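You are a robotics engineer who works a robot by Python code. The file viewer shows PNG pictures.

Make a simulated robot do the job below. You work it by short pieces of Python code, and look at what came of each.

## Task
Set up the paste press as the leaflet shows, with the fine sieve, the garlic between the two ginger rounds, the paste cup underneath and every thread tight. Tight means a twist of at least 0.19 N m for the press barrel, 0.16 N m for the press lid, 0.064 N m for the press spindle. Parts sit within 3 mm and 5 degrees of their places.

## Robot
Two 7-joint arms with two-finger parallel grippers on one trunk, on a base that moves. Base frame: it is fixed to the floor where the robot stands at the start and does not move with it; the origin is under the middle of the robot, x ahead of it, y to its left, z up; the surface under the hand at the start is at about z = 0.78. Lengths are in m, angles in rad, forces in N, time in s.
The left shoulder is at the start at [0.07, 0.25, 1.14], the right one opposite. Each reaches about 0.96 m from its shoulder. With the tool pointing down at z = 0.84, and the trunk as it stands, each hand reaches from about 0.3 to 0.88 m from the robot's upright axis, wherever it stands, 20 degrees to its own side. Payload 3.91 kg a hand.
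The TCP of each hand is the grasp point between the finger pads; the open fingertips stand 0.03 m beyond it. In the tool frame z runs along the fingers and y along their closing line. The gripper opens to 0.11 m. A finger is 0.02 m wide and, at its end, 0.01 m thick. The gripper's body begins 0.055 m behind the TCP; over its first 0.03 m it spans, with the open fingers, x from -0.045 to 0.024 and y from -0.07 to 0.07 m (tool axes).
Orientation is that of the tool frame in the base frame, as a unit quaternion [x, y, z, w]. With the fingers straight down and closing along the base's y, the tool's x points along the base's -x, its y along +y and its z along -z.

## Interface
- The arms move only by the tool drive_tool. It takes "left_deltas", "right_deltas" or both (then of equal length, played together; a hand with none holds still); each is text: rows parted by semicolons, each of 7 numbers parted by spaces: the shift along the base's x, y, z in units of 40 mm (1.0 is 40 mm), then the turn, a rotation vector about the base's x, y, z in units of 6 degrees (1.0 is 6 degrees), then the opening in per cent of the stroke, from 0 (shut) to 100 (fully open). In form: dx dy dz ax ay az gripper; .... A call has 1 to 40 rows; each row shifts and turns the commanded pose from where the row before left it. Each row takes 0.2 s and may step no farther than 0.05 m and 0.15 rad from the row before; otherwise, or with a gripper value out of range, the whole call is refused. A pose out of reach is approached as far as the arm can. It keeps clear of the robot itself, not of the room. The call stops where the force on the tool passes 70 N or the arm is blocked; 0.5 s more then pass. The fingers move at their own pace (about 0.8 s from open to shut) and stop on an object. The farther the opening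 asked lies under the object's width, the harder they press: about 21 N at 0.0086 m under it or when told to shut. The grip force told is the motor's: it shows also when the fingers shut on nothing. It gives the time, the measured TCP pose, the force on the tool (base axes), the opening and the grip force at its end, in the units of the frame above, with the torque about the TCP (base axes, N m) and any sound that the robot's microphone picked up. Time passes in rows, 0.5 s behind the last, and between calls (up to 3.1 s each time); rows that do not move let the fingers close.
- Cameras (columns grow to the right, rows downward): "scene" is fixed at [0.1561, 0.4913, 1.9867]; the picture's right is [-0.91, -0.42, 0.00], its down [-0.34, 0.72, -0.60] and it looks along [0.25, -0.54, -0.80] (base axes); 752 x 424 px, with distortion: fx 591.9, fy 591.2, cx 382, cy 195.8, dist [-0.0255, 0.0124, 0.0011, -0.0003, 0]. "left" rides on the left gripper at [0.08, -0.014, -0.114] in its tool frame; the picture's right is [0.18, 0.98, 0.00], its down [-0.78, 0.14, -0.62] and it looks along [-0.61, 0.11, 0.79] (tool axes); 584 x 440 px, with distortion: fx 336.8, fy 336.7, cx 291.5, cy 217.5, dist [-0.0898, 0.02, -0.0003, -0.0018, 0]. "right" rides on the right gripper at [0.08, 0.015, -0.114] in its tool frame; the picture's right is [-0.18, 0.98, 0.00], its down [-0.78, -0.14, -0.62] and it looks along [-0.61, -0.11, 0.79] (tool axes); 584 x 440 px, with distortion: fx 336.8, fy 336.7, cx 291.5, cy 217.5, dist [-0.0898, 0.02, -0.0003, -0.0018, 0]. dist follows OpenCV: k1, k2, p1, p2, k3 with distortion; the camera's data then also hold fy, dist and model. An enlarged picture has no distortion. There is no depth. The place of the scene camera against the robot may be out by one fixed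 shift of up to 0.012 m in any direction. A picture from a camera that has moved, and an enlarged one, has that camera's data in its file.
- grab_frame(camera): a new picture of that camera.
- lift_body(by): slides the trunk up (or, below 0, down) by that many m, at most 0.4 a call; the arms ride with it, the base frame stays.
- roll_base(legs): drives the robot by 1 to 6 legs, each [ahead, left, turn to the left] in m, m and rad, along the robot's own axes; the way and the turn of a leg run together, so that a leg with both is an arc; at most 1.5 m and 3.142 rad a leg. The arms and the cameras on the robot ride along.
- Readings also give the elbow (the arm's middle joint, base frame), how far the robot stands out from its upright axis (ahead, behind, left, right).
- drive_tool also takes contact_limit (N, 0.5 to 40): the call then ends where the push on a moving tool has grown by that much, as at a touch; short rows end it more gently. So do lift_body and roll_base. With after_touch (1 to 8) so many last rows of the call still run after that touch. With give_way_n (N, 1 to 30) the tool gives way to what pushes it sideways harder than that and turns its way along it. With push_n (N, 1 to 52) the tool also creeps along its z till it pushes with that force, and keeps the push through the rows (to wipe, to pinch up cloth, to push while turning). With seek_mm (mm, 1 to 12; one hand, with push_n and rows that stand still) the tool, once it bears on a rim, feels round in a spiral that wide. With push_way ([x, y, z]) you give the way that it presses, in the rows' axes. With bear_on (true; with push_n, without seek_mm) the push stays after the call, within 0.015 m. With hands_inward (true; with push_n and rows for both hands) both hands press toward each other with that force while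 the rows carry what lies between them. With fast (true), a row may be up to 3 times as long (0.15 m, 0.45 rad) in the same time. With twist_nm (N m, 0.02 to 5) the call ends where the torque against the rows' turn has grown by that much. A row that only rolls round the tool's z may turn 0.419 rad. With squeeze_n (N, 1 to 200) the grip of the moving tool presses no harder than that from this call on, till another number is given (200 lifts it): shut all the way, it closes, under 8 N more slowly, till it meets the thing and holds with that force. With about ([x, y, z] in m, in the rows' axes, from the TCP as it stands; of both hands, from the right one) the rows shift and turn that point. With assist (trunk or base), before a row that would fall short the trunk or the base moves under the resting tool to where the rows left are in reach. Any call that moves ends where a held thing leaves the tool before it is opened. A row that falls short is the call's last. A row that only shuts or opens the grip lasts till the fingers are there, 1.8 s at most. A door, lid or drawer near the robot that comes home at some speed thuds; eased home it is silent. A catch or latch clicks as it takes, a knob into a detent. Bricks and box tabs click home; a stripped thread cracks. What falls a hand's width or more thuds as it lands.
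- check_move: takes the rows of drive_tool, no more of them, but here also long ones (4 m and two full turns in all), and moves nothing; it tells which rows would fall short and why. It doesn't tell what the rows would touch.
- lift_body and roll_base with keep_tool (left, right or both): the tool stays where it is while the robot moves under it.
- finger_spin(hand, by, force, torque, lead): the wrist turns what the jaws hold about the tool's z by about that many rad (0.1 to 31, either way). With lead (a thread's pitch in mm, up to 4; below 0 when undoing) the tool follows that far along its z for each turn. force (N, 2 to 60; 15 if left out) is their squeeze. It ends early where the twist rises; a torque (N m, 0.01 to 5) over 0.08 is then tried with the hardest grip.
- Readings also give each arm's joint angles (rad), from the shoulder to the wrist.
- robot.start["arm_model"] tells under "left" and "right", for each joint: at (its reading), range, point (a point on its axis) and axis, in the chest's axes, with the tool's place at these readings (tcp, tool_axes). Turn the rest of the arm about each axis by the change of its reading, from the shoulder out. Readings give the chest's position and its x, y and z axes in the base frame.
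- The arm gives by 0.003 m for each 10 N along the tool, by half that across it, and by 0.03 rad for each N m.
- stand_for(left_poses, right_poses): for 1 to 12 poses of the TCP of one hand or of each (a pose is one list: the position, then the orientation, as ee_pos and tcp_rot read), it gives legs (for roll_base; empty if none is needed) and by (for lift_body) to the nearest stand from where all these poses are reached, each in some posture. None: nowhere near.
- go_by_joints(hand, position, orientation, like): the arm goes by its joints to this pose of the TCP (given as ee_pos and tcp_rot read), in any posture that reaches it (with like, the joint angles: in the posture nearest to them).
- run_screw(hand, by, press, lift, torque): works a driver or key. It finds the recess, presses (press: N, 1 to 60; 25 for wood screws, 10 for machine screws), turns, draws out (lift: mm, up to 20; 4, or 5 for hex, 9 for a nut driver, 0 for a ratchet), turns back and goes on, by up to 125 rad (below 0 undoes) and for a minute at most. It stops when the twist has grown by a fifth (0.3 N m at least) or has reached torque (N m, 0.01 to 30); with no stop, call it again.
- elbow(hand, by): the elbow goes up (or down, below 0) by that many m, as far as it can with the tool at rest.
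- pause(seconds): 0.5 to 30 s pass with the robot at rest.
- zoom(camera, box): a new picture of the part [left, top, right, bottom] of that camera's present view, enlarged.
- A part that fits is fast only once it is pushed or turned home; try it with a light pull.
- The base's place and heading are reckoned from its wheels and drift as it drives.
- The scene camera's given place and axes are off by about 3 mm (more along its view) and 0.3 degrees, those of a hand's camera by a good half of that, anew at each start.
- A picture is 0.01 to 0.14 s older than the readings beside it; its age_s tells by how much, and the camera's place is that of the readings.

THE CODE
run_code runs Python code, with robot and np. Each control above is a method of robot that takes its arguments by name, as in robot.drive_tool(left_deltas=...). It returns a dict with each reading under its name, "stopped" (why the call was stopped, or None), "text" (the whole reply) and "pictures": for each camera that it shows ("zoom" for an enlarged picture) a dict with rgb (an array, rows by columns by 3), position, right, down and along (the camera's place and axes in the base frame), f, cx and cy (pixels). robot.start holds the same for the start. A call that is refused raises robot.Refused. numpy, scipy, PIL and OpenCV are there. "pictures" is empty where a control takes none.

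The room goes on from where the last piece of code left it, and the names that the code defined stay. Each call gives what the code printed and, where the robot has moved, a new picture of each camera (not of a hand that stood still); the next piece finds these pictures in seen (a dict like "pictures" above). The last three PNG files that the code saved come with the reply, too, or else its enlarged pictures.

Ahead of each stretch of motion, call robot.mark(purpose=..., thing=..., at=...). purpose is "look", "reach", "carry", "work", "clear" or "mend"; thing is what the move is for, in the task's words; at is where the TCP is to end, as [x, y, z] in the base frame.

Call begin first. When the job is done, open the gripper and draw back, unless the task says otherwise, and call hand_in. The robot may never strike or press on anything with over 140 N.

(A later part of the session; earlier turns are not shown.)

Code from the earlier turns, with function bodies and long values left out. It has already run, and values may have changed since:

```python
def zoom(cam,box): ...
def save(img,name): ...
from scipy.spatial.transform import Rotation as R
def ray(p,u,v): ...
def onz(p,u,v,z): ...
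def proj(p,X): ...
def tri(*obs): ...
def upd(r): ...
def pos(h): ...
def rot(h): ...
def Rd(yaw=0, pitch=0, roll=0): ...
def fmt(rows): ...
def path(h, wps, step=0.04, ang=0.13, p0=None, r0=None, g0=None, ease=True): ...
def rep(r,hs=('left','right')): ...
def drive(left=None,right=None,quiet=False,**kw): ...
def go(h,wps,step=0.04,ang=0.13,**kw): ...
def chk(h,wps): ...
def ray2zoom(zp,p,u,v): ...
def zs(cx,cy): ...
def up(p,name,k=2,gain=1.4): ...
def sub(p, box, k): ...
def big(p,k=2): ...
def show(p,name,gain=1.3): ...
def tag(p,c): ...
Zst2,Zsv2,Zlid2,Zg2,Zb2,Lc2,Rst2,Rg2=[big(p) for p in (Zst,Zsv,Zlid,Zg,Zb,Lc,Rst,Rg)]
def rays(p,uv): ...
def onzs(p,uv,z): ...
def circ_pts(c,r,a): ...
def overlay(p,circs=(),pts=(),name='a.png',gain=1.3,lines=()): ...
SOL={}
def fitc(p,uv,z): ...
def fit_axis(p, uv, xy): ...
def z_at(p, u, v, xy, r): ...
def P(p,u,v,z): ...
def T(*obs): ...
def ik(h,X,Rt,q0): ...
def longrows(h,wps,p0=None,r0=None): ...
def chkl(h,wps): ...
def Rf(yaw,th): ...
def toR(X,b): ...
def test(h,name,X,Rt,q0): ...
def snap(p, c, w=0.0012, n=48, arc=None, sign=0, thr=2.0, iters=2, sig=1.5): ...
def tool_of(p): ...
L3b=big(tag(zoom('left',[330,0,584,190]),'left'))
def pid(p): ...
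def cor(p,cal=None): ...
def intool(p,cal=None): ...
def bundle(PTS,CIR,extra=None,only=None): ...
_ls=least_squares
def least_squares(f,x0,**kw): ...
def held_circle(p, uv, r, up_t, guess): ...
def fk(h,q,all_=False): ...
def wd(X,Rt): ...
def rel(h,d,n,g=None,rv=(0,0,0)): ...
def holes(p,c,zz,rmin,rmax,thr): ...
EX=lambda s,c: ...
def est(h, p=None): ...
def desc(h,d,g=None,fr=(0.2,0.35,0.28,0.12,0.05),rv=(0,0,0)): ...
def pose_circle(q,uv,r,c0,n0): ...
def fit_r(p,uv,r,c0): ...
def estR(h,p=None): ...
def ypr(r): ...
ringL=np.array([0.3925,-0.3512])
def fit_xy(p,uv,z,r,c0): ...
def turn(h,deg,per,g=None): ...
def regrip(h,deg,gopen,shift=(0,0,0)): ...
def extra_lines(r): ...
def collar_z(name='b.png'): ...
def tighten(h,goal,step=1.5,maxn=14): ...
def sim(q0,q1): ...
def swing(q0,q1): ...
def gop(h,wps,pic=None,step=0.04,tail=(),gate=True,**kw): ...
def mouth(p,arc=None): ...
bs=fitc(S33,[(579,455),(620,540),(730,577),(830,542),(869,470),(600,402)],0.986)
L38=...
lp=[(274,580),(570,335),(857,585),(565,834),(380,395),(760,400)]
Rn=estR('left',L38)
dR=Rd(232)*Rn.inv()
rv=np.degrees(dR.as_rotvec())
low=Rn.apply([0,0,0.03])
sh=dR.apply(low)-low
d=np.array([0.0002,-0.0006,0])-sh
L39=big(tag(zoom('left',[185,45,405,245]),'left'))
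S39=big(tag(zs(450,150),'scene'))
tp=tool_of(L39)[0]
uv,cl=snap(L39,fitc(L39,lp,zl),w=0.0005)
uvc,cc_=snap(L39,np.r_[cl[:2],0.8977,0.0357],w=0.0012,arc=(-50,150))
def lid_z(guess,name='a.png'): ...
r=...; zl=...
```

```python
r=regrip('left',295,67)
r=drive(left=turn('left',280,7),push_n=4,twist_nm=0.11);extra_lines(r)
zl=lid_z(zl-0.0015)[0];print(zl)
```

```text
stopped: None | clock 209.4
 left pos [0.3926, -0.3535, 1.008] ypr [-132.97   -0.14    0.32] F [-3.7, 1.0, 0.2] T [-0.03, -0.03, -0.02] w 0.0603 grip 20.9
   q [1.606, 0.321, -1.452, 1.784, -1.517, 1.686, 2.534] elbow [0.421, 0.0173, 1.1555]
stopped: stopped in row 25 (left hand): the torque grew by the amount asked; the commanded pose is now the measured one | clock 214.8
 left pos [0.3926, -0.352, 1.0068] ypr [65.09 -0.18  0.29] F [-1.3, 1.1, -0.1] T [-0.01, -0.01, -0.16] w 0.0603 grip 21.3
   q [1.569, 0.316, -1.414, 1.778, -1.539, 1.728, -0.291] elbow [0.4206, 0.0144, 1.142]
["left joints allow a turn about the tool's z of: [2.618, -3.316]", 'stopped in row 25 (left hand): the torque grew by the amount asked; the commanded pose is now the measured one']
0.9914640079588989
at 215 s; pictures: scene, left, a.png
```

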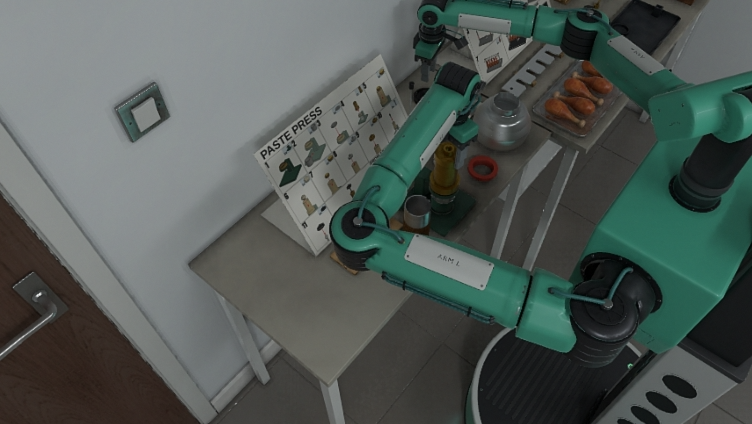

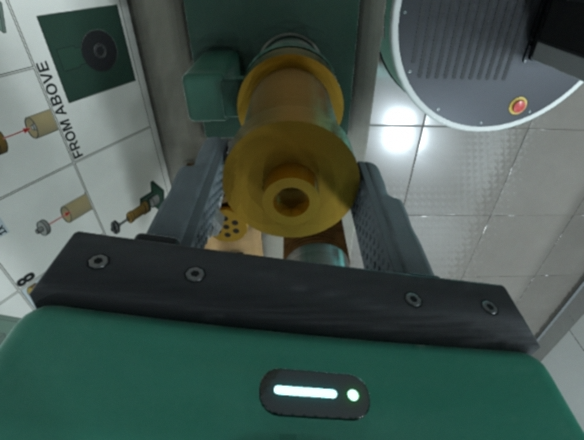

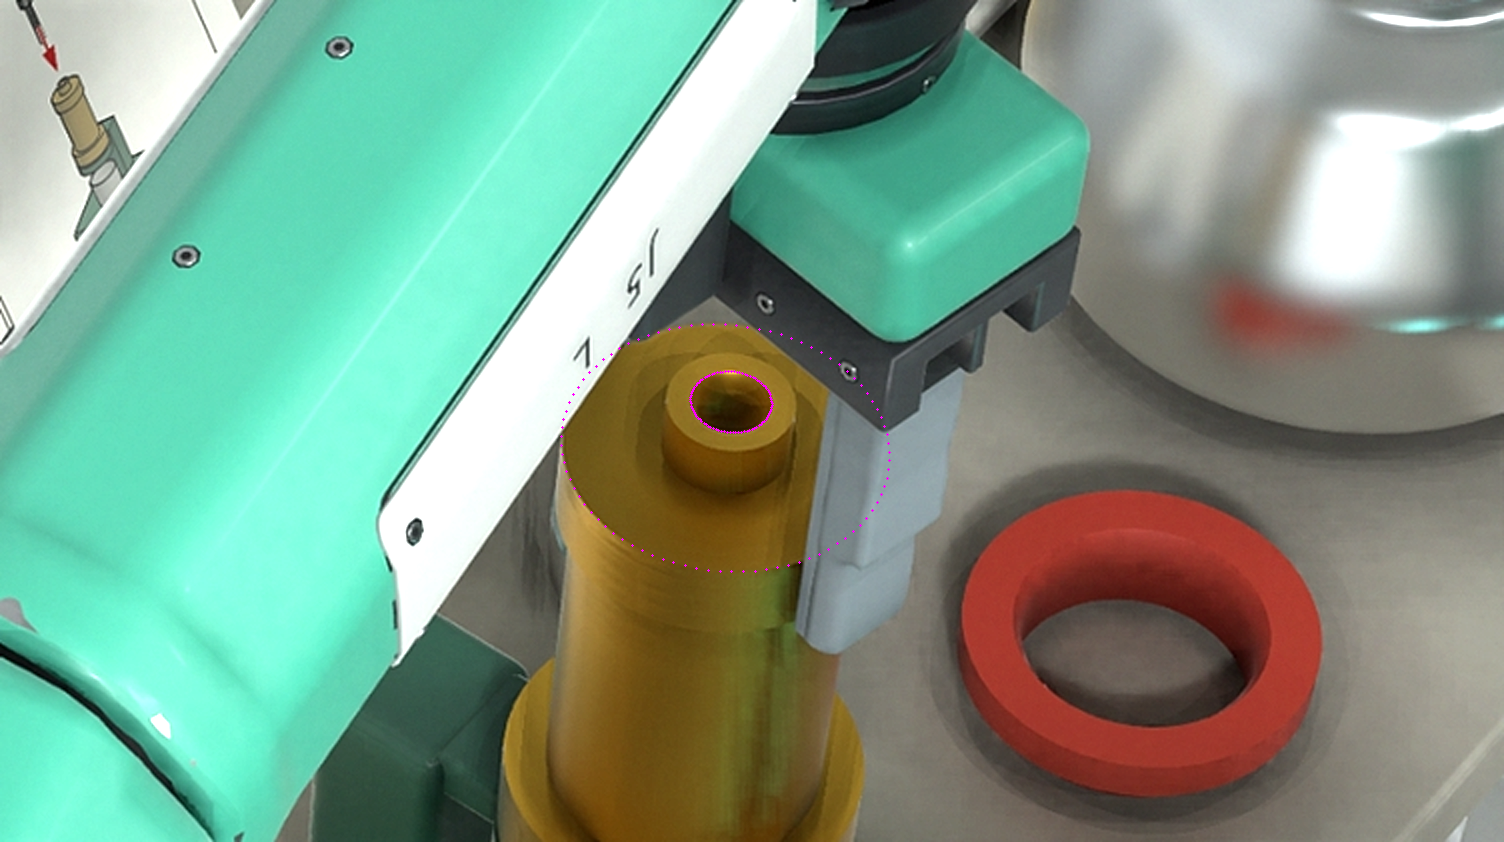

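```python
def tz_mean(h,n=3):
    v=[upd(robot.pause(seconds=0.5))[h+'_ft_torque'][2] for _ in range(n)];return np.mean(v),v
r=drive(left=rel('left',[0,0,0],5,rv=(0,0,-7))+[[0]*6+[0]]*2);extra_lines(r)
m,v=tz_mean('left',2);print(m,v)
if (2*m+r['left_ft_torque'][2])/3<0.225:
    r=drive(left=rel('left',[0,0,0],2,rv=(0,0,-3))+[[0]*6+[0]]*2);extra_lines(r);print(tz_mean('left',2))
```

```text
stopped: None | clock 216.3
 left pos [0.3926, -0.3521, 1.0067] ypr [59.08 -0.17  0.3 ] F [0.8, 1.2, 0.5] T [-0.05, -0.05, 0.21] w 0.0603 grip 20.9
   q [1.569, 0.314, -1.414, 1.778, -1.541, 1.728, -0.396] elbow [0.4207, 0.0112, 1.1418]
["left joints allow a turn about the tool's z of: [2.443, -3.316]"]
0.215 [0.21, 0.22]
stopped: None | clock 218.2
 left pos [0.3927, -0.3521, 1.0067] ypr [55.95 -0.11  0.2 ] F [-1.2, 1.3, 0.1] T [-0.05, -0.04, 0.24] w 0.0603 grip 20.7
   q [1.569, 0.314, -1.412, 1.778, -1.543, 1.73, -0.45] elbow [0.4207, 0.0112, 1.1418]
["left joints allow a turn about the tool's z of: [2.443, -3.491]"]
(np.float64(0.21500000000000002), [0.23, 0.2])
at 219 s; pictures: scene, left
```

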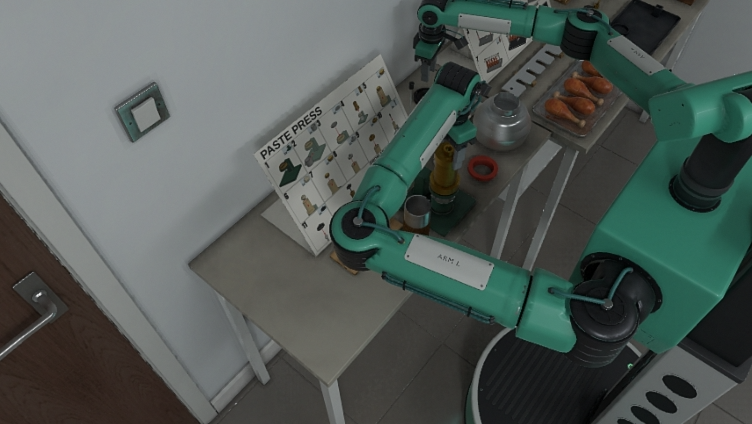

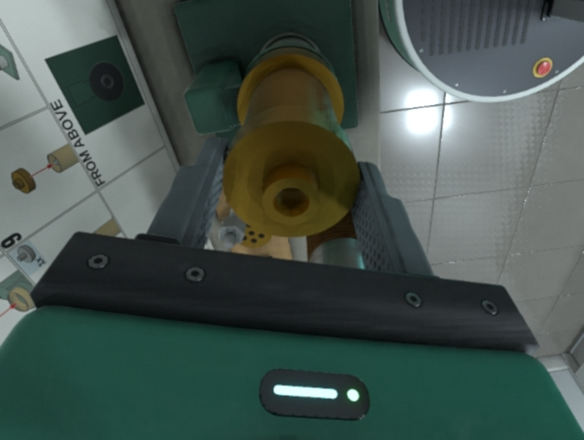

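```python
r=drive(left=rel('left',[0,0,0],3,rv=(0,0,-4))+[[0]*6+[0]]*2);extra_lines(r);print(tz_mean('left',2))
hexL=[(200,193),(166,238),(201,297),(267,308),(299,258),(279,220)]
hexS=[(48,385),(33,435),(86,475),(149,460),(162,407)]
hexR=[(1117,558),(1043,592),(1032,651),(1157,602)]
print(T((L3b,201,297),(Zst2,86,475)),T((L3b,267,308),(Zst2,149,460)),T((L3b,299,258),(Zst2,162,407)),T((L3b,166,238),(Zst2,33,435)))
print('hex bottom',T((L3b,170,349),(Zst2,85,517)),T((L3b,233,357),(Zst2,148,502)))
print('holder hole',T((L3b,136,425),(Zst2,96,593),(Rst2,897,536)), 'top',SOL['sp_top'])
print('hole r',fitc(Zst2,[(58,592),(96,624),(134,592),(70,570),(122,570)],0.814))
```

```text
stopped: None | clock 220.3
 left pos [0.3927, -0.3521, 1.0067] ypr [52.21 -0.1   0.21] F [-2.2, 0.8, -0.2] T [-0.05, -0.02, 0.3] w 0.0603 grip 21.1
   q [1.567, 0.314, -1.412, 1.778, -1.543, 1.73, -0.52] elbow [0.4232, 0.0164, 1.1411]
["left joints allow a turn about the tool's z of: [2.443, -3.491]"]
(np.float64(0.29000000000000004), [0.3, 0.28])
(array([ 0.4975, -0.2416,  0.8697]), [0.0, 0.0]) (array([ 0.4871, -0.2484,  0.8722]), [0.0, 0.0]) (array([ 0.4902, -0.2606,  0.8732]), [0.0003, 0.0003]) (array([ 0.5121, -0.2483,  0.8662]), [0.0, 0.0])
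hex bottom (array([ 0.4994, -0.2458,  0.849 ]), [0.0002, 0.0002]) (array([ 0.4883, -0.2511,  0.8541]), [0.0001, 0.0001])
holder hole (array([ 0.5001, -0.253 ,  0.8142]), [0.0006, 0.0006, 0.0002]) top [ 0.5005 -0.2526  0.8852]
hole r [ 0.5001 -0.2525  0.814   0.0077]
at 221 s; pictures: scene, left
```

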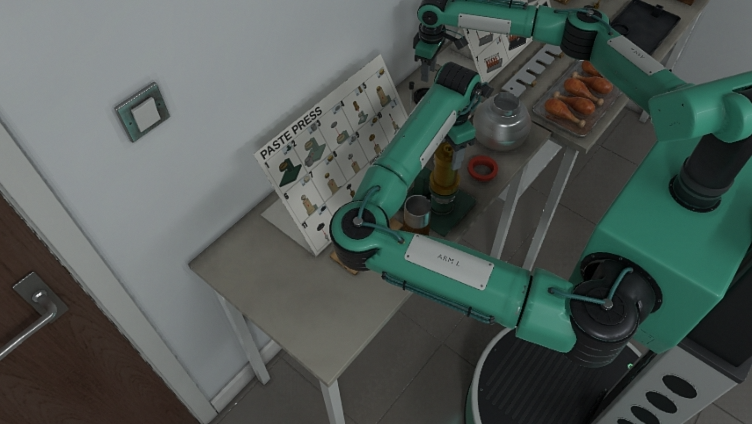

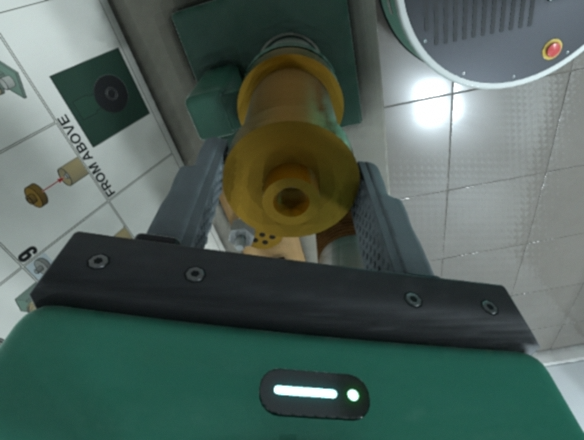

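```python
spx=SOL['sp_top'][:2]
for z in (0.869,0.871,0.873):
    for nm,p,uv in (('S',Zst2,hexS),('L',L3b,hexL[:5]),('R',Rst2,hexR)):
        X=onzs(cor(p),uv,z)[:,:2];c=fitc(p,uv,z);v=X-c[:2];print(z,nm,c.round(4),(np.degrees(np.arctan2(v[:,1],v[:,0]))%60).round(0))
print('hex bottom',z_at(Zst2,85,517,spx,0.0128),z_at(Zst2,86,475,spx,0.0128),z_at(L3b,233,357,spx,0.0128),z_at(L3b,267,308,spx,0.0128))
```

```text
0.869 S [ 0.5009 -0.2548  0.869   0.0133] [42. 39. 44. 42. 41.]
0.869 L [ 0.5011 -0.2552  0.869   0.0136] [44. 43. 45. 44. 46.]
0.869 R [ 0.499  -0.2491  0.869   0.0116] [55.  1.  6. 29.]
0.871 S [ 0.5003 -0.2534  0.871   0.0132] [42. 39. 44. 42. 41.]
0.871 L [ 0.5004 -0.2533  0.871   0.0135] [44. 43. 45. 44. 46.]
0.871 R [ 0.498  -0.2508  0.871   0.0115] [55.  1.  6. 29.]
0.873 S [ 0.4997 -0.2521  0.873   0.0132] [42. 39. 44. 42. 41.]
0.873 L [ 0.4998 -0.2514  0.873   0.0133] [44. 43. 45. 44. 46.]
0.873 R [ 0.4969 -0.2525  0.873   0.0114] [55.  1.  6. 29.]
hex bottom 0.8576152745680357 0.8716803382767924 0.8551718509244628 0.8693197510737521
at 221 s; pictures: none, as the robot has not moved
```

```python
robot.mark(purpose='clear',thing='press lid',at=[ringL[0],ringL[1],1.055])
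r=drive(left=[[0]*6+[66]]+desc('left',[0,0,0.048],66,fr=(0.3,0.4,0.3)),quiet=True);extra_lines(r)
L40=big(tag(zoom('left',[205,65,385,215]),'left'));show(L40,'a.png',1.5)
spx=np.array([0.5004,-0.2530])
robot.mark(purpose='reach',thing='press spindle',at=[spx[0],spx[1],0.885])
r=gop('left',[([0.48,-0.272,1.05],Rd(150),40),([spx[0],spx[1],1.01],Rd(163),36),([spx[0],spx[1],0.935],Rd(163),36)],pic=L40)
L41=big(tag(zoom('left',[230,70,360,195]),'left'))
def hexa(c,z,a0,r=0.0132): return [[c[0]+r*np.cos(np.radians(a0+60*i)),c[1]+r*np.sin(np.radians(a0+60*i)),z] for i in range(7)]
overlay(L41,[np.r_[spx,0.814,0.0077]],pts=[np.r_[spx,0.885]],lines=[hexa(spx,0.871,43)],name='b.png')
```

```text
["left joints allow a turn about the tool's z of: [2.443, -4.189]"]
stopped: None | clock 227.1
 left pos [0.4994, -0.2509, 0.9345] ypr [162.86   0.19  -0.26] F [0.4, 0.2, -0.3] T [0.03, 0.01, -0.02] w 0.0394 grip 0.1
   q [1.543, 0.555, -1.576, 1.696, -1.604, 1.555, 1.091] elbow [0.4076, 0.1082, 1.1359]
at 227 s; pictures: scene, left, a.png, b.png
```

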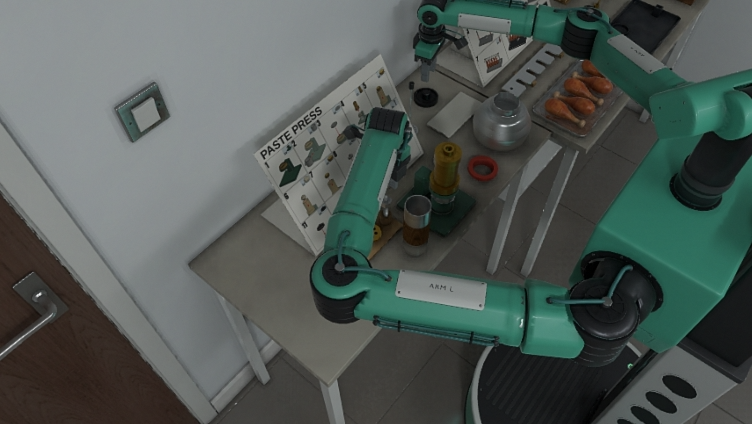

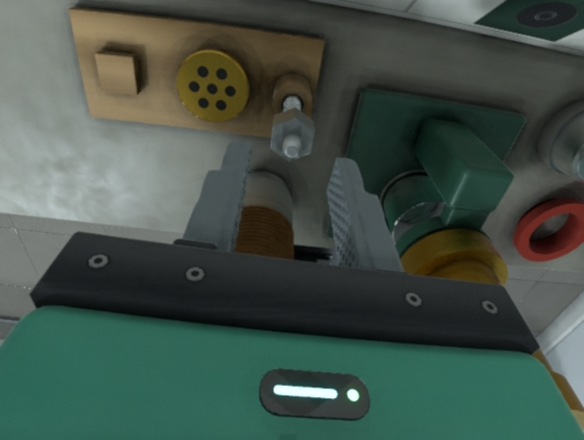

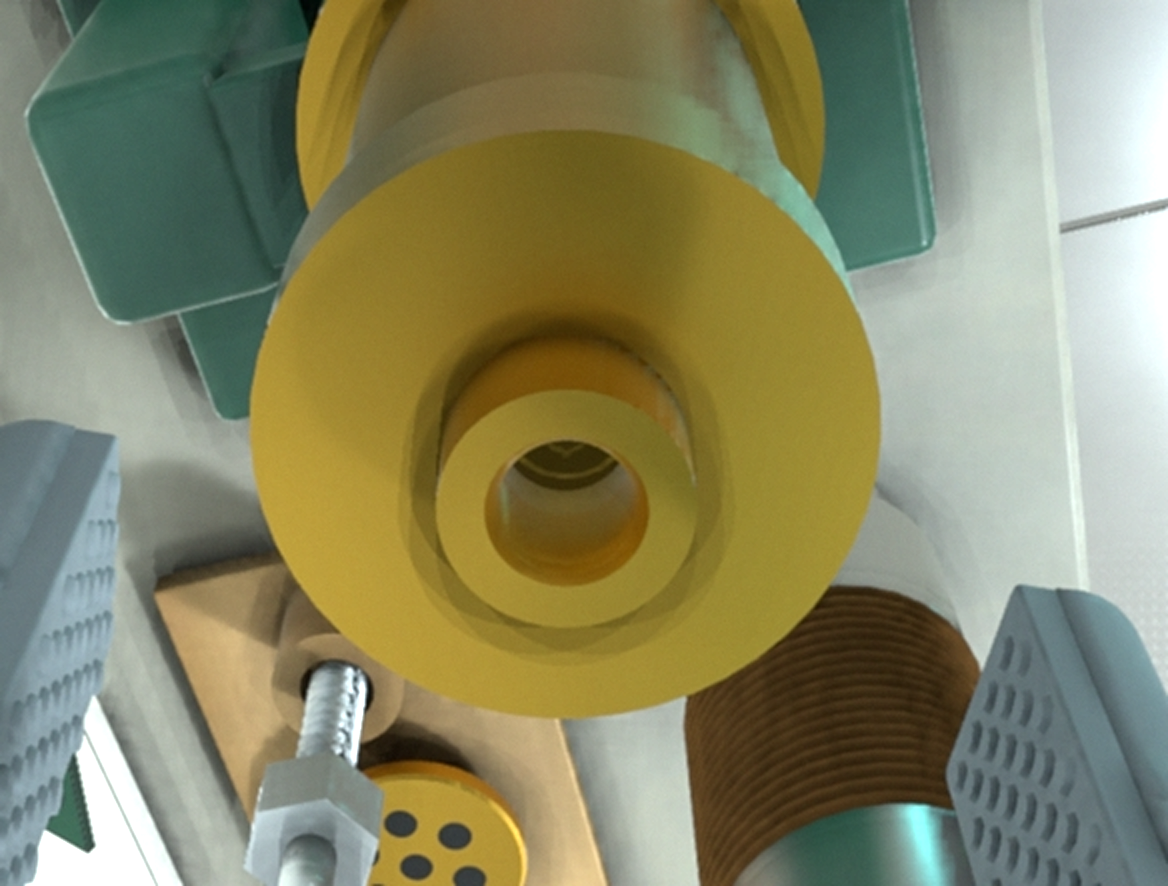

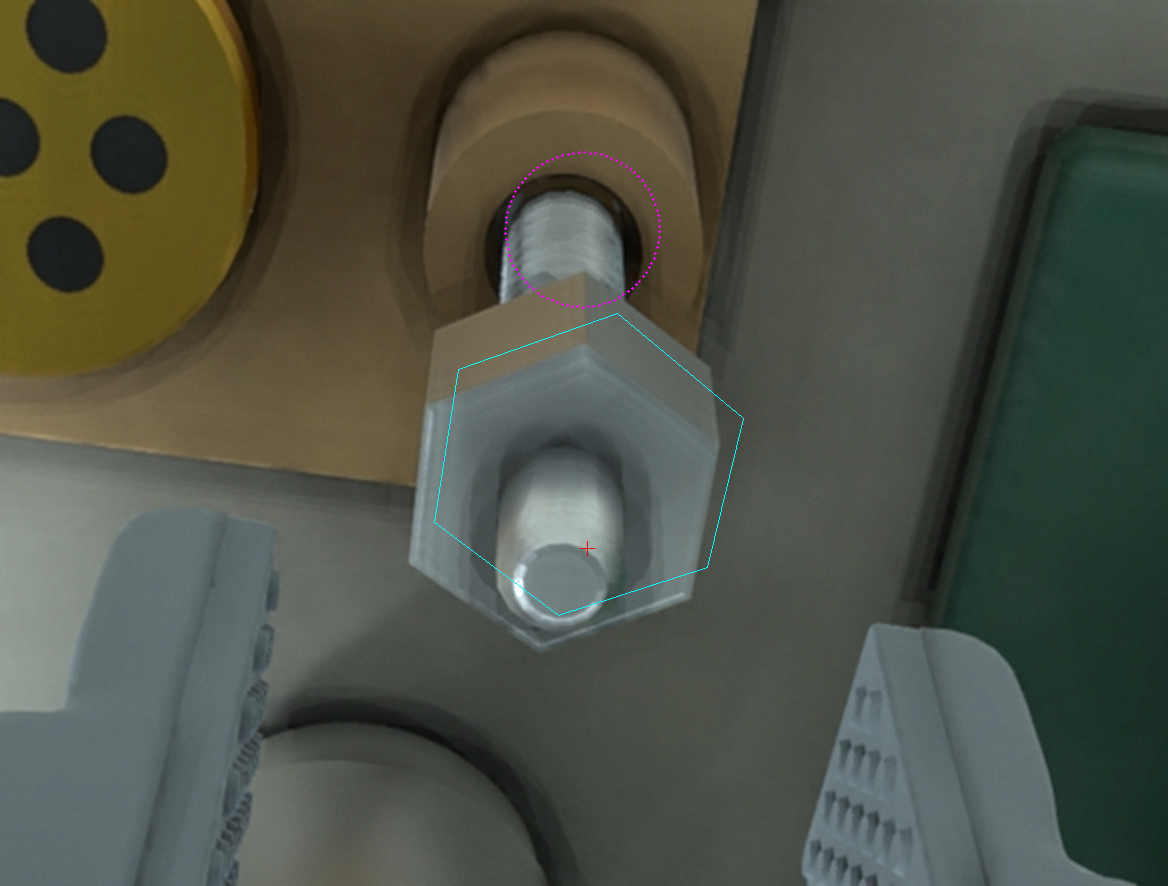

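```python
hx=[(427,405),(588,345),(719,447),(692,598),(538,652),(409,563)]
tp=tool_of(L41)[0];print(tp,pos('left'),ypr(R.from_matrix(tool_of(L41)[1])))
for z in (0.869,0.871,0.873):
    X=onzs(cor(L41),hx,z)[:,:2];c=fitc(L41,hx,z);v=X-c[:2];print(z,c.round(4),(np.degrees(np.arctan2(v[:,1],v[:,0]))%60).round(0), P(L41,563,580,z+0.0142)[:2])
print(fitc(L41,[(486,250),(565,173),(641,245),(505,198),(622,200)],0.814),fitc(L41,[(423,250),(565,109),(704,245)],0.814))
ch_=fitc(L41,hx,0.871);print('hex bottom',z_at(L41,585,270,ch_,0.0133))
boss=fitc(L40,[(436,508),(566,390),(697,508),(566,628)],1.004);print('boss',boss,fitc(L40,[(485,512),(567,440),(649,512),(567,586)],1.004),tool_of(L40)[0])
```

```text
[ 0.4991 -0.2504  0.9352] [ 0.4994 -0.2509  0.9345] [162.8    0.05  -0.25]
0.869 [ 0.4967 -0.2506  0.869   0.0138] [44. 44. 45. 46. 45. 45.] [ 0.4971 -0.2507]
0.871 [ 0.4976 -0.2507  0.871   0.0136] [44. 44. 45. 46. 45. 45.] [ 0.4981 -0.2508]
0.873 [ 0.4985 -0.2508  0.873   0.0135] [44. 44. 45. 46. 45. 45.] [ 0.4991 -0.251 ]
[ 0.4986 -0.2509  0.814   0.0078] [ 0.4983 -0.2509  0.814   0.0141]
hex bottom 0.8535750513163001
boss [ 0.3938 -0.3507  1.004   0.0121] [ 0.3938 -0.3506  1.004   0.0075] [ 0.3938 -0.3528  1.0556]
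at 227 s; pictures: none, as the robot has not moved
```

```python
d=np.array([0.4982,-0.2508,0.8845])-tp;rv=np.degrees((Rd(165)*estR('left',L41).inv()).as_rotvec());print(d,rv)
r=drive(left=desc('left',d,32,rv=rv)+[[0]*6+[32],[0]*6+[0]],squeeze_n=200)
L42=big(tag(zoom('left',[230,100,360,225]),'left'));show(L42,'a.png',1.4)
assert r['stopped'] is None and 0.020<r['left_gripper_width']<0.0245
robot.mark(purpose='carry',thing='press spindle',at=[0.3935,-0.352,1.09])
p=est('left',L42)
r=drive(left=desc('left',[0,0,0.045],0,fr=(0.15,0.25,0.3,0.3)))
assert r['stopped'] is None and np.linalg.norm(r['left_wrist_force'])<5
r=gop('left',[([p[0],p[1],1.03],Rd(168),0),([0.465,-0.285,1.12],Rd(195),0),([0.405,-0.341,1.135],Rd(226),0),([0.3935,-0.352,1.115],Rd(232),0,0.02)],pic=big(tag(zoom('left',[230,100,360,225]),'left')),step=0.036)
L43=big(tag(zoom('left',[225,60,365,225]),'left'));S43=big(tag(zs(452,130),'scene'));show(L43,'b.png',1.4);show(S43,'c.png',1.6)
```

```text
[-0.0009 -0.0004 -0.0507] [-0.2141  0.1864  2.1668]
stopped: None | clock 229.6
 left pos [0.4988, -0.2529, 0.8833] ypr [165.29  -0.57   0.07] F [0.4, 0.3, -0.7] T [0.04, -0.01, -0.01] w 0.0263 grip 20.8
   q [1.47, 0.55, -1.607, 1.676, -1.663, 1.491, 1.122] elbow [0.4072, 0.1074, 1.1076]
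Traceback (most recent call last):
  File "code93", line 5, in <module>
    assert r['stopped'] is None and 0.020<r['left_gripper_width']<0.0245
           ^^^^^^^^^^^^^^^^^^^^^^^^^^^^^^^^^^^^^^^^^^^^^^^^^^^^^^^^^^^^^
AssertionError
at 230 s; pictures: scene, left, a.png
```

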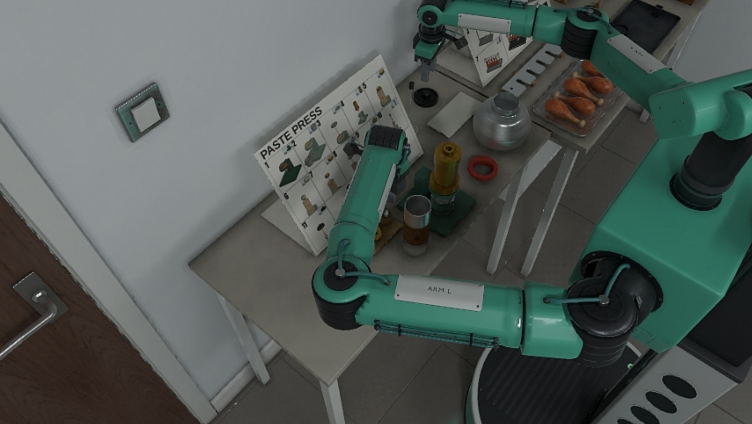

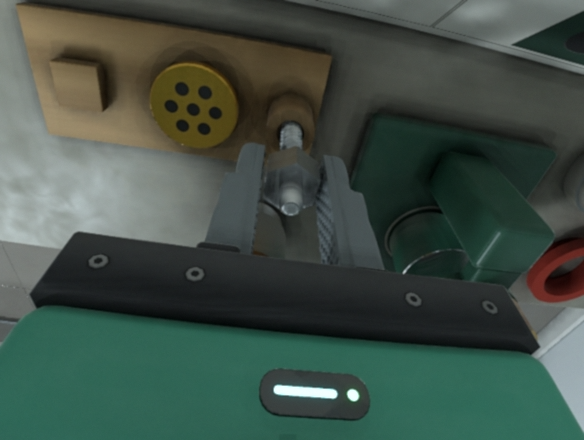

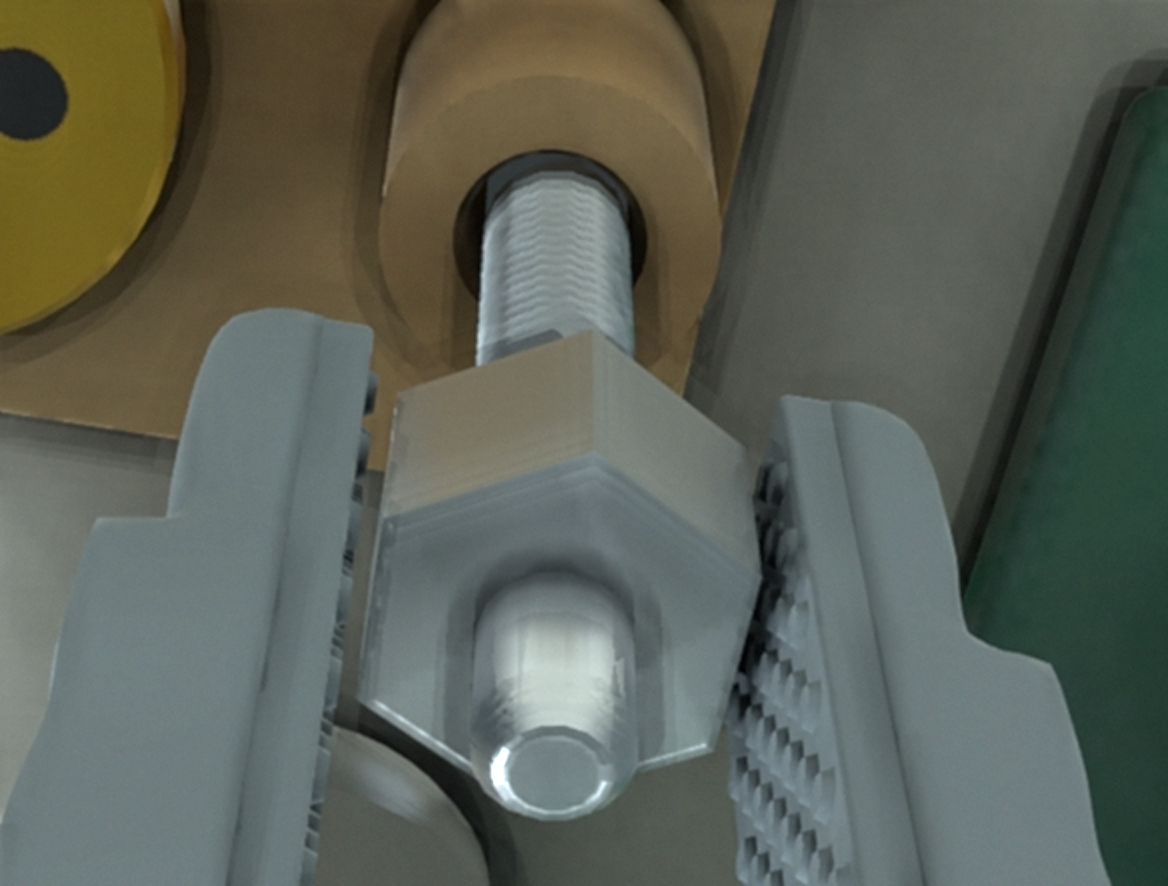

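```python
robot.mark(purpose='carry',thing='press spindle',at=[0.3935,-0.352,1.09])
p=est('left',L42)
r=drive(left=desc('left',[0,0,0.045],0,fr=(0.15,0.25,0.3,0.3)))
L43=big(tag(zoom('left',[230,100,360,225]),'left'));show(L43,'a.png',1.4)
```

```text
stopped: None | clock 230.9
 left pos [0.4991, -0.2525, 0.928] ypr [165.29  -0.44   0.17] F [-0.1, -0.3, -1.2] T [0.02, 0.01, -0.01] w 0.0263 grip 21.0
   q [1.545, 0.555, -1.59, 1.693, -1.593, 1.538, 1.127] elbow [0.406, 0.1096, 1.1345]
at 231 s; pictures: scene, left, a.png
```

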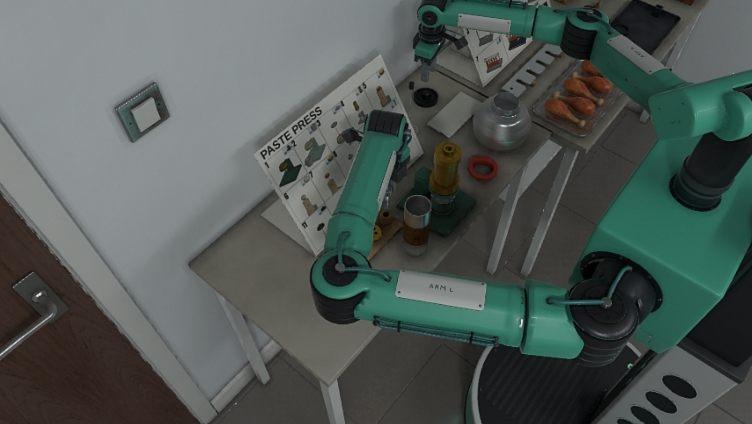

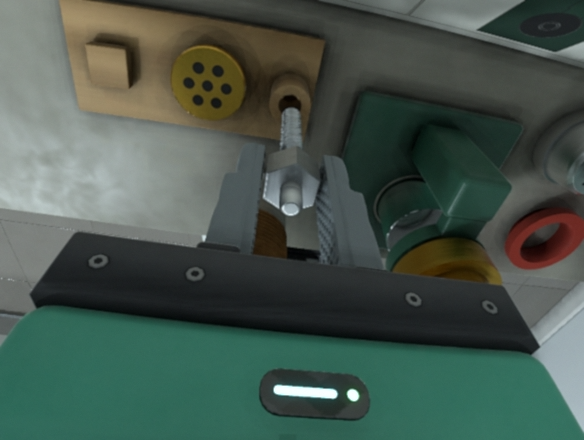

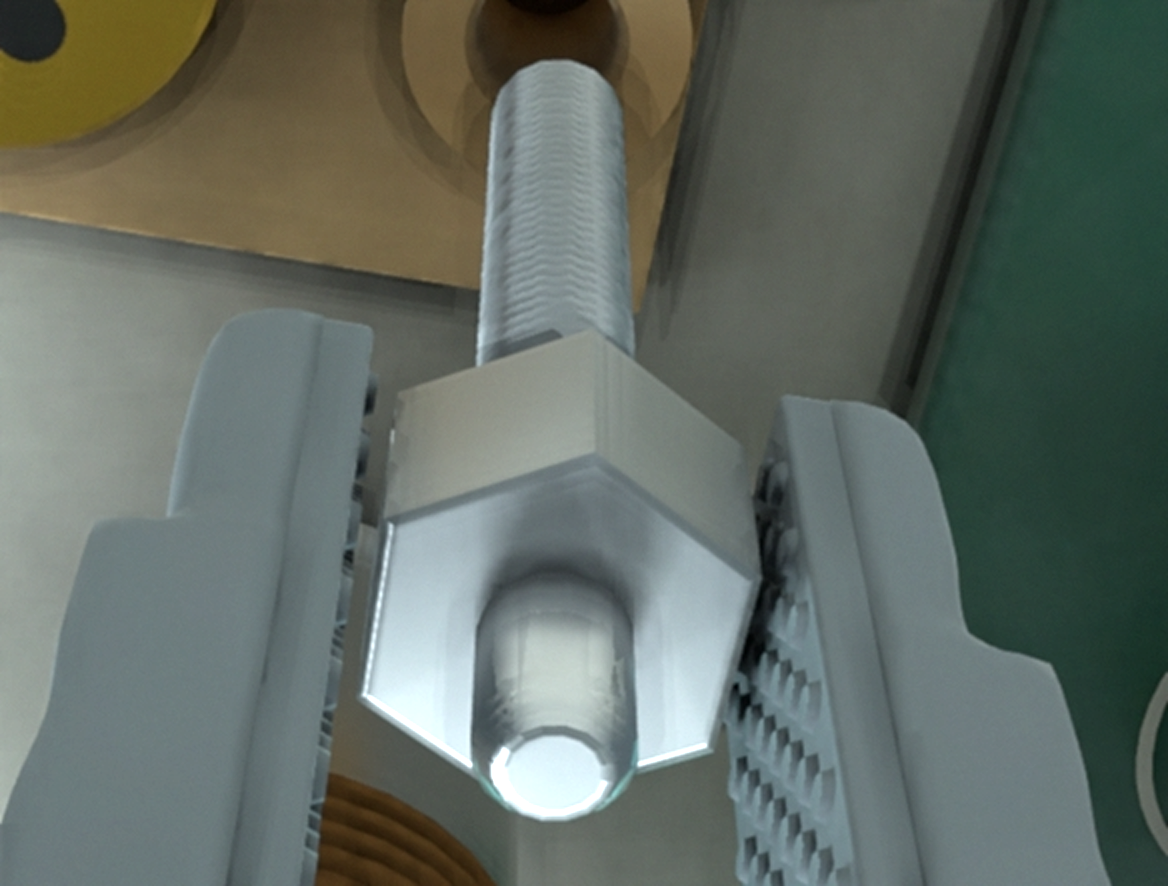

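```python
r=gop('left',[([p[0],p[1],1.03],Rd(168),0),([0.465,-0.285,1.12],Rd(195),0),([0.405,-0.341,1.135],Rd(226),0),([0.3932,-0.3525,1.114],Rd(232),0,0.02)],pic=L43,step=0.036)
L44=big(tag(zoom('left',[225,60,365,225]),'left'));L44b=big(tag(zoom('left',[250,70,335,140]),'left'));S44=big(tag(zs(452,130),'scene'));show(L44,'a.png',1.4);show(L44b,'b.png',1.4);show(S44,'c.png',1.6)
```

```text
stopped: None | clock 234.1
 left pos [0.3936, -0.3533, 1.1138] ypr [-128.2     0.31   -0.11] F [-0.8, -0.9, -0.7] T [-0.02, -0.02, -0.01] w 0.0263 grip 21.1
   q [1.869, 0.309, -1.503, 1.703, -1.274, 1.691, 2.573] elbow [0.4027, 0.0159, 1.2601]
at 234 s; pictures: scene, left, a.png, b.png, c.png
```

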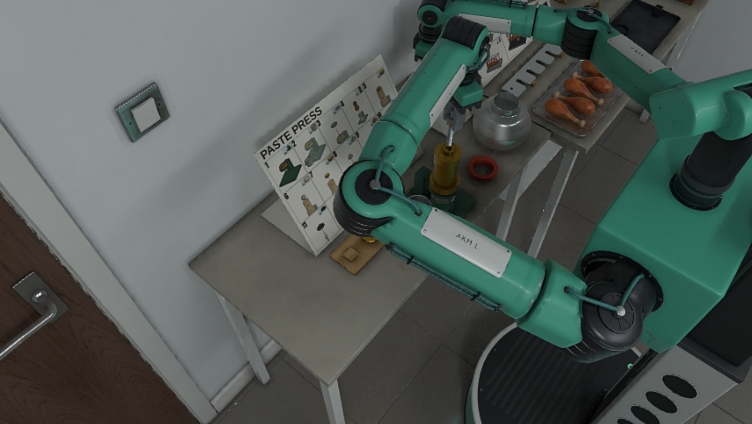

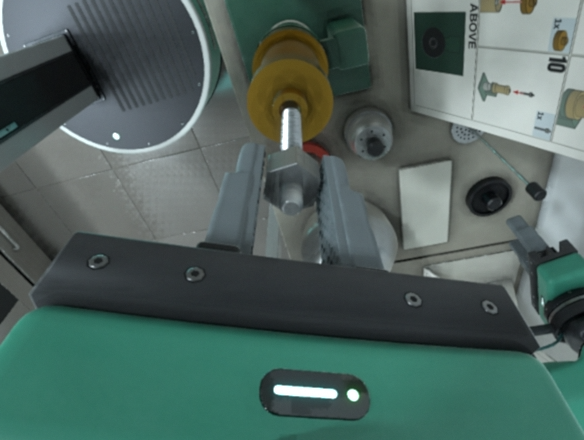

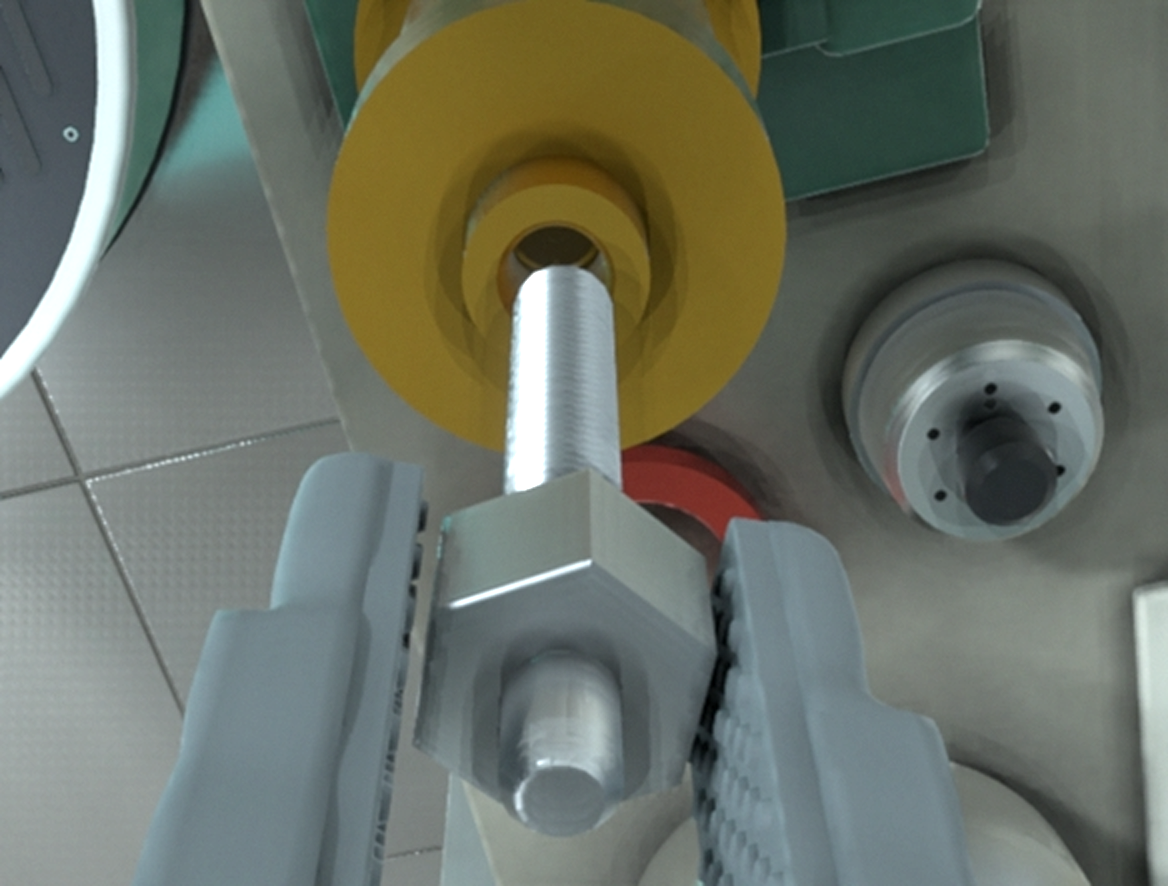

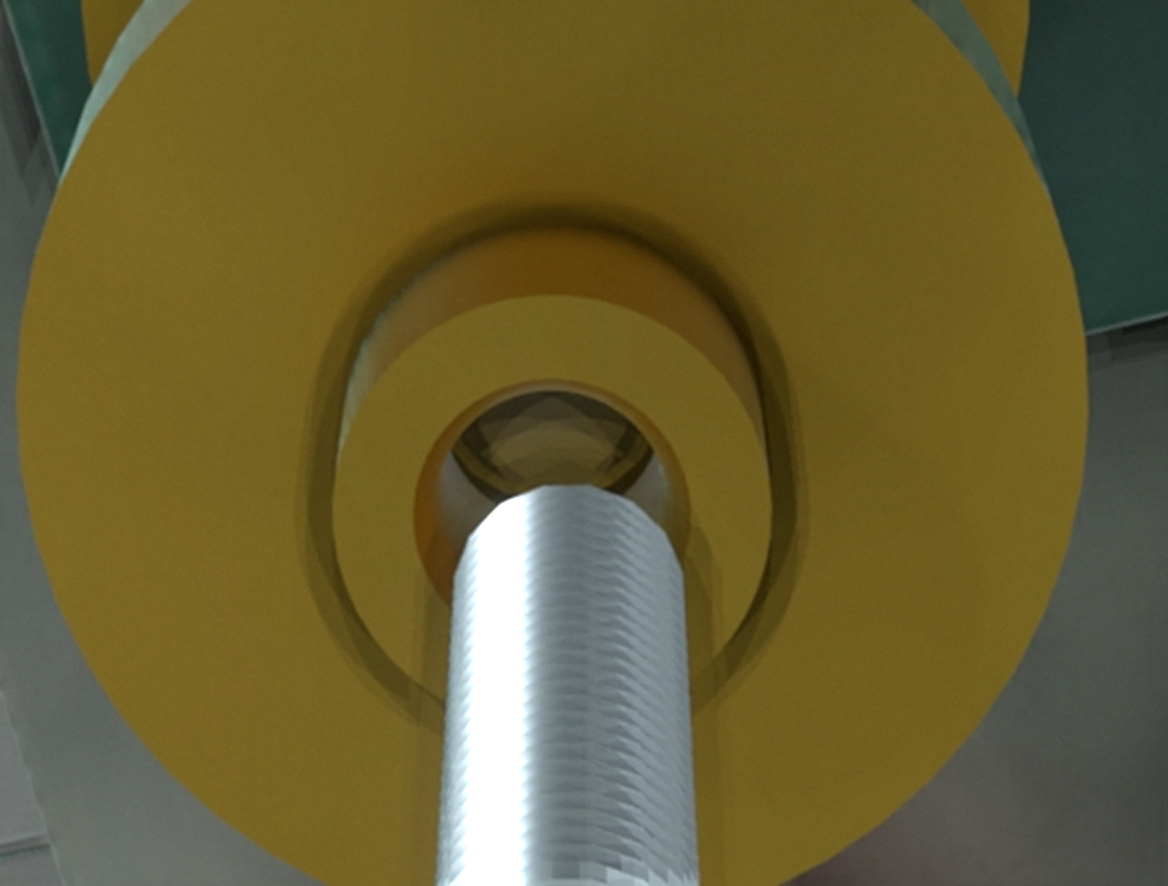

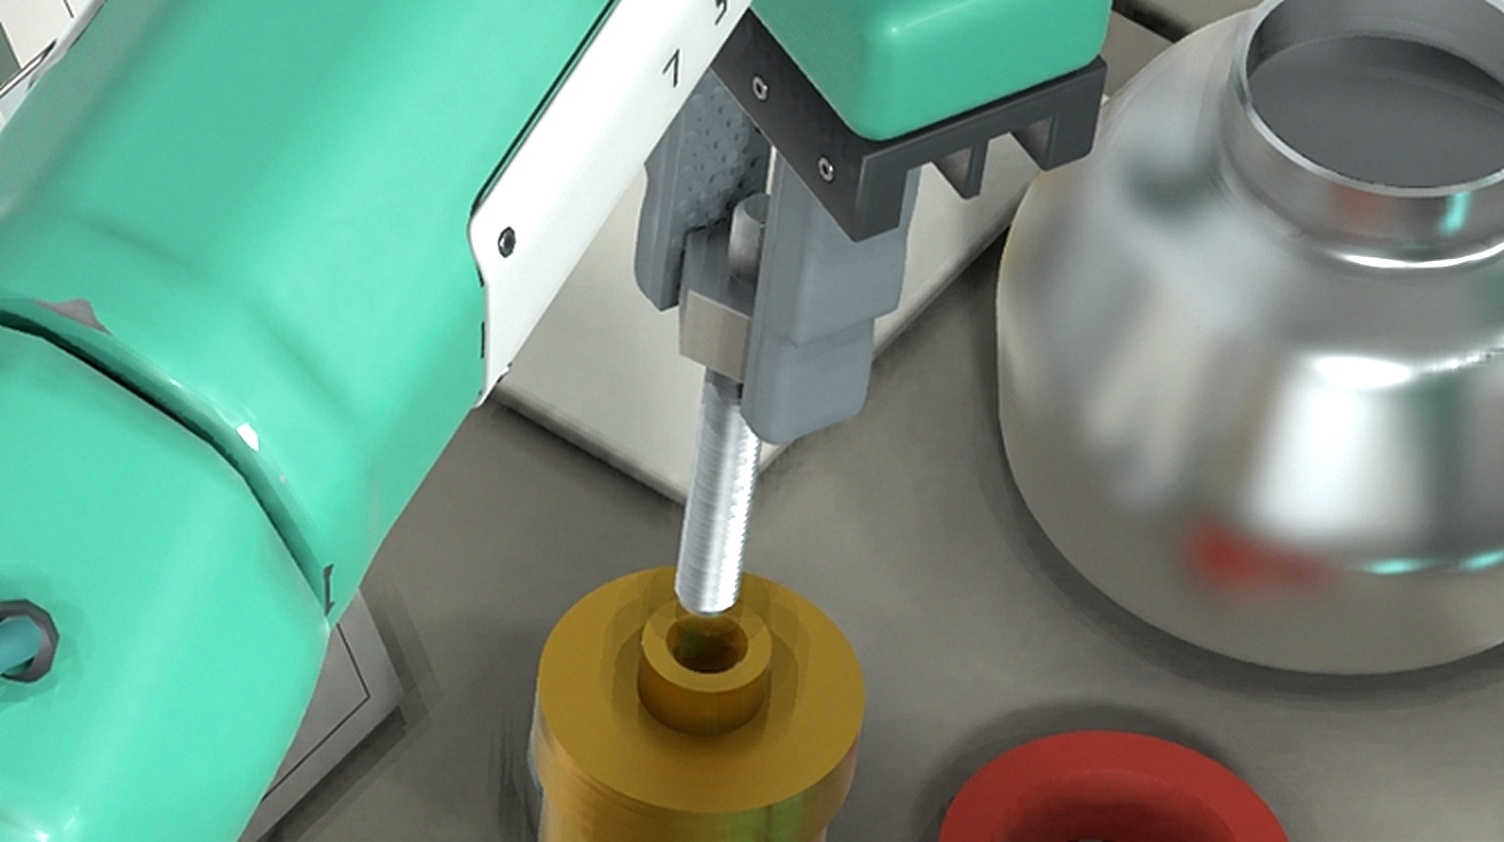

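```python
hH=fitc(L44b,[(333,510),(552,295),(772,510),(400,355),(700,350),(360,625),(745,620)],1.004);hS=fitc(S44,[(642,643),(707,691),(772,647),(665,678),(750,679)],1.004);print(hH,hS,P(S44,707,644,1.004))
tH=[(453,582),(470,537),(540,487),(595,487),(640,505),(683,577)];tS=[(676,590),(688,608),(710,614),(728,608),(738,596)]
def f(x):
    a=np.linalg.norm(onzs(cor(L44b),tH,1.004+x[2])[:,:2]-hH[:2]-x[:2],axis=1)-x[3]
    b=np.linalg.norm(onzs(cor(S44),tS,1.004+x[2])[:,:2]-hS[:2]-x[:2],axis=1)-x[3]
    return np.r_[a,b]
s=_ls(f,[0,0,0.012,0.006],x_scale=0.001);tipo=s.x;print(tipo,np.abs(s.fun).max())
tp=tool_of(L44)[0];print(tp,ypr(estR('left',L44)))
hx2=[(438,608),(592,562),(716,655),(688,788),(415,742)]
for z in (tp[2]-0.012,tp[2]-0.0135): print(fitc(L44,hx2,z),fitc(L44,hx2,z)[:2]-hH[:2])
# lean seen by the scene camera: shaft centre line at the hexagon's foot
o,d=ray(cor(S44),733,400);n=np.array([-d[1],d[0]]);n/=np.linalg.norm(n);print('lateral at top',n,(o[:2]-hS[:2])@n)
o,d=ray(cor(S44),707,592);n=np.array([-d[1],d[0]]);n/=np.linalg.norm(n);print('lateral at tip',n,(o[:2]-hS[:2])@n)
```

```text
[ 0.3914 -0.351   1.004   0.0121] [ 0.3933 -0.3522  1.004   0.012 ] [ 0.3929 -0.3517  1.004 ]
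[0.0012 0.0005 0.0144 0.006 ] 0.0004243895108250028
[ 0.3919 -0.3513  1.1131] [-128.26    0.38   -0.11]
[ 0.3917 -0.3524  1.1011  0.0136] [ 0.0003 -0.0013]
[ 0.3912 -0.3532  1.0996  0.0137] [-0.0001 -0.0022]
lateral at top [0.964 0.266] 0.0010096004091702713
lateral at tip [0.9639 0.2661] 0.001084665743040652
at 234 s; pictures: none, as the robot has not moved
```

```python
Rn=estR('left',L44);dR=Rd(232)*Rn.inv();rv=np.degrees(dR.as_rotvec())*0.8;dR=R.from_rotvec(np.radians(rv));low=Rn.apply([0,0,0.095]);sh=dR.apply(low)-low;print(rv,sh)
d=np.array([-0.0011,-0.0004,0])-sh;d[2]=-0.008
r=drive(left=desc('left',d,fr=(0.6,0.4),rv=rv)+rel('left',[0,0,-0.026],12),contact_limit=3)
L45=big(tag(zoom('left',[250,70,335,140]),'left'));S45=big(tag(zs(452,130),'scene'));show(L45,'a.png',1.4);show(S45,'b.png',1.6);print(tool_of(L45)[0])
r=upd(robot.pause(seconds=0.5));print(r['left_wrist_force'],r['left_ft_torque'])
```

```text
[-0.2926  0.1172  0.2066] [-0.0002 -0.0005 -0.    ]
stopped: stopped in row 9 (left hand): the force on the tool changed by as much as was asked; the commanded pose now lies on the row's line, as far along as the tool got | clock 236.4
 left pos [0.393, -0.3535, 1.0962] ypr [-127.79    0.1     0.05] F [-0.4, 0.9, 0.1] T [0.01, 0.15, 0.01] w 0.0263 grip 20.8
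   q [1.845, 0.314, -1.518, 1.724, -1.297, 1.663, 2.588] elbow [0.4094, 0.018, 1.2459]
[ 0.392  -0.3527  1.097 ]
[-1.4, -0.5, -1.0] [-0.01, 0.16, -0.01]
at 237 s; pictures: scene, left, a.png, b.png
```

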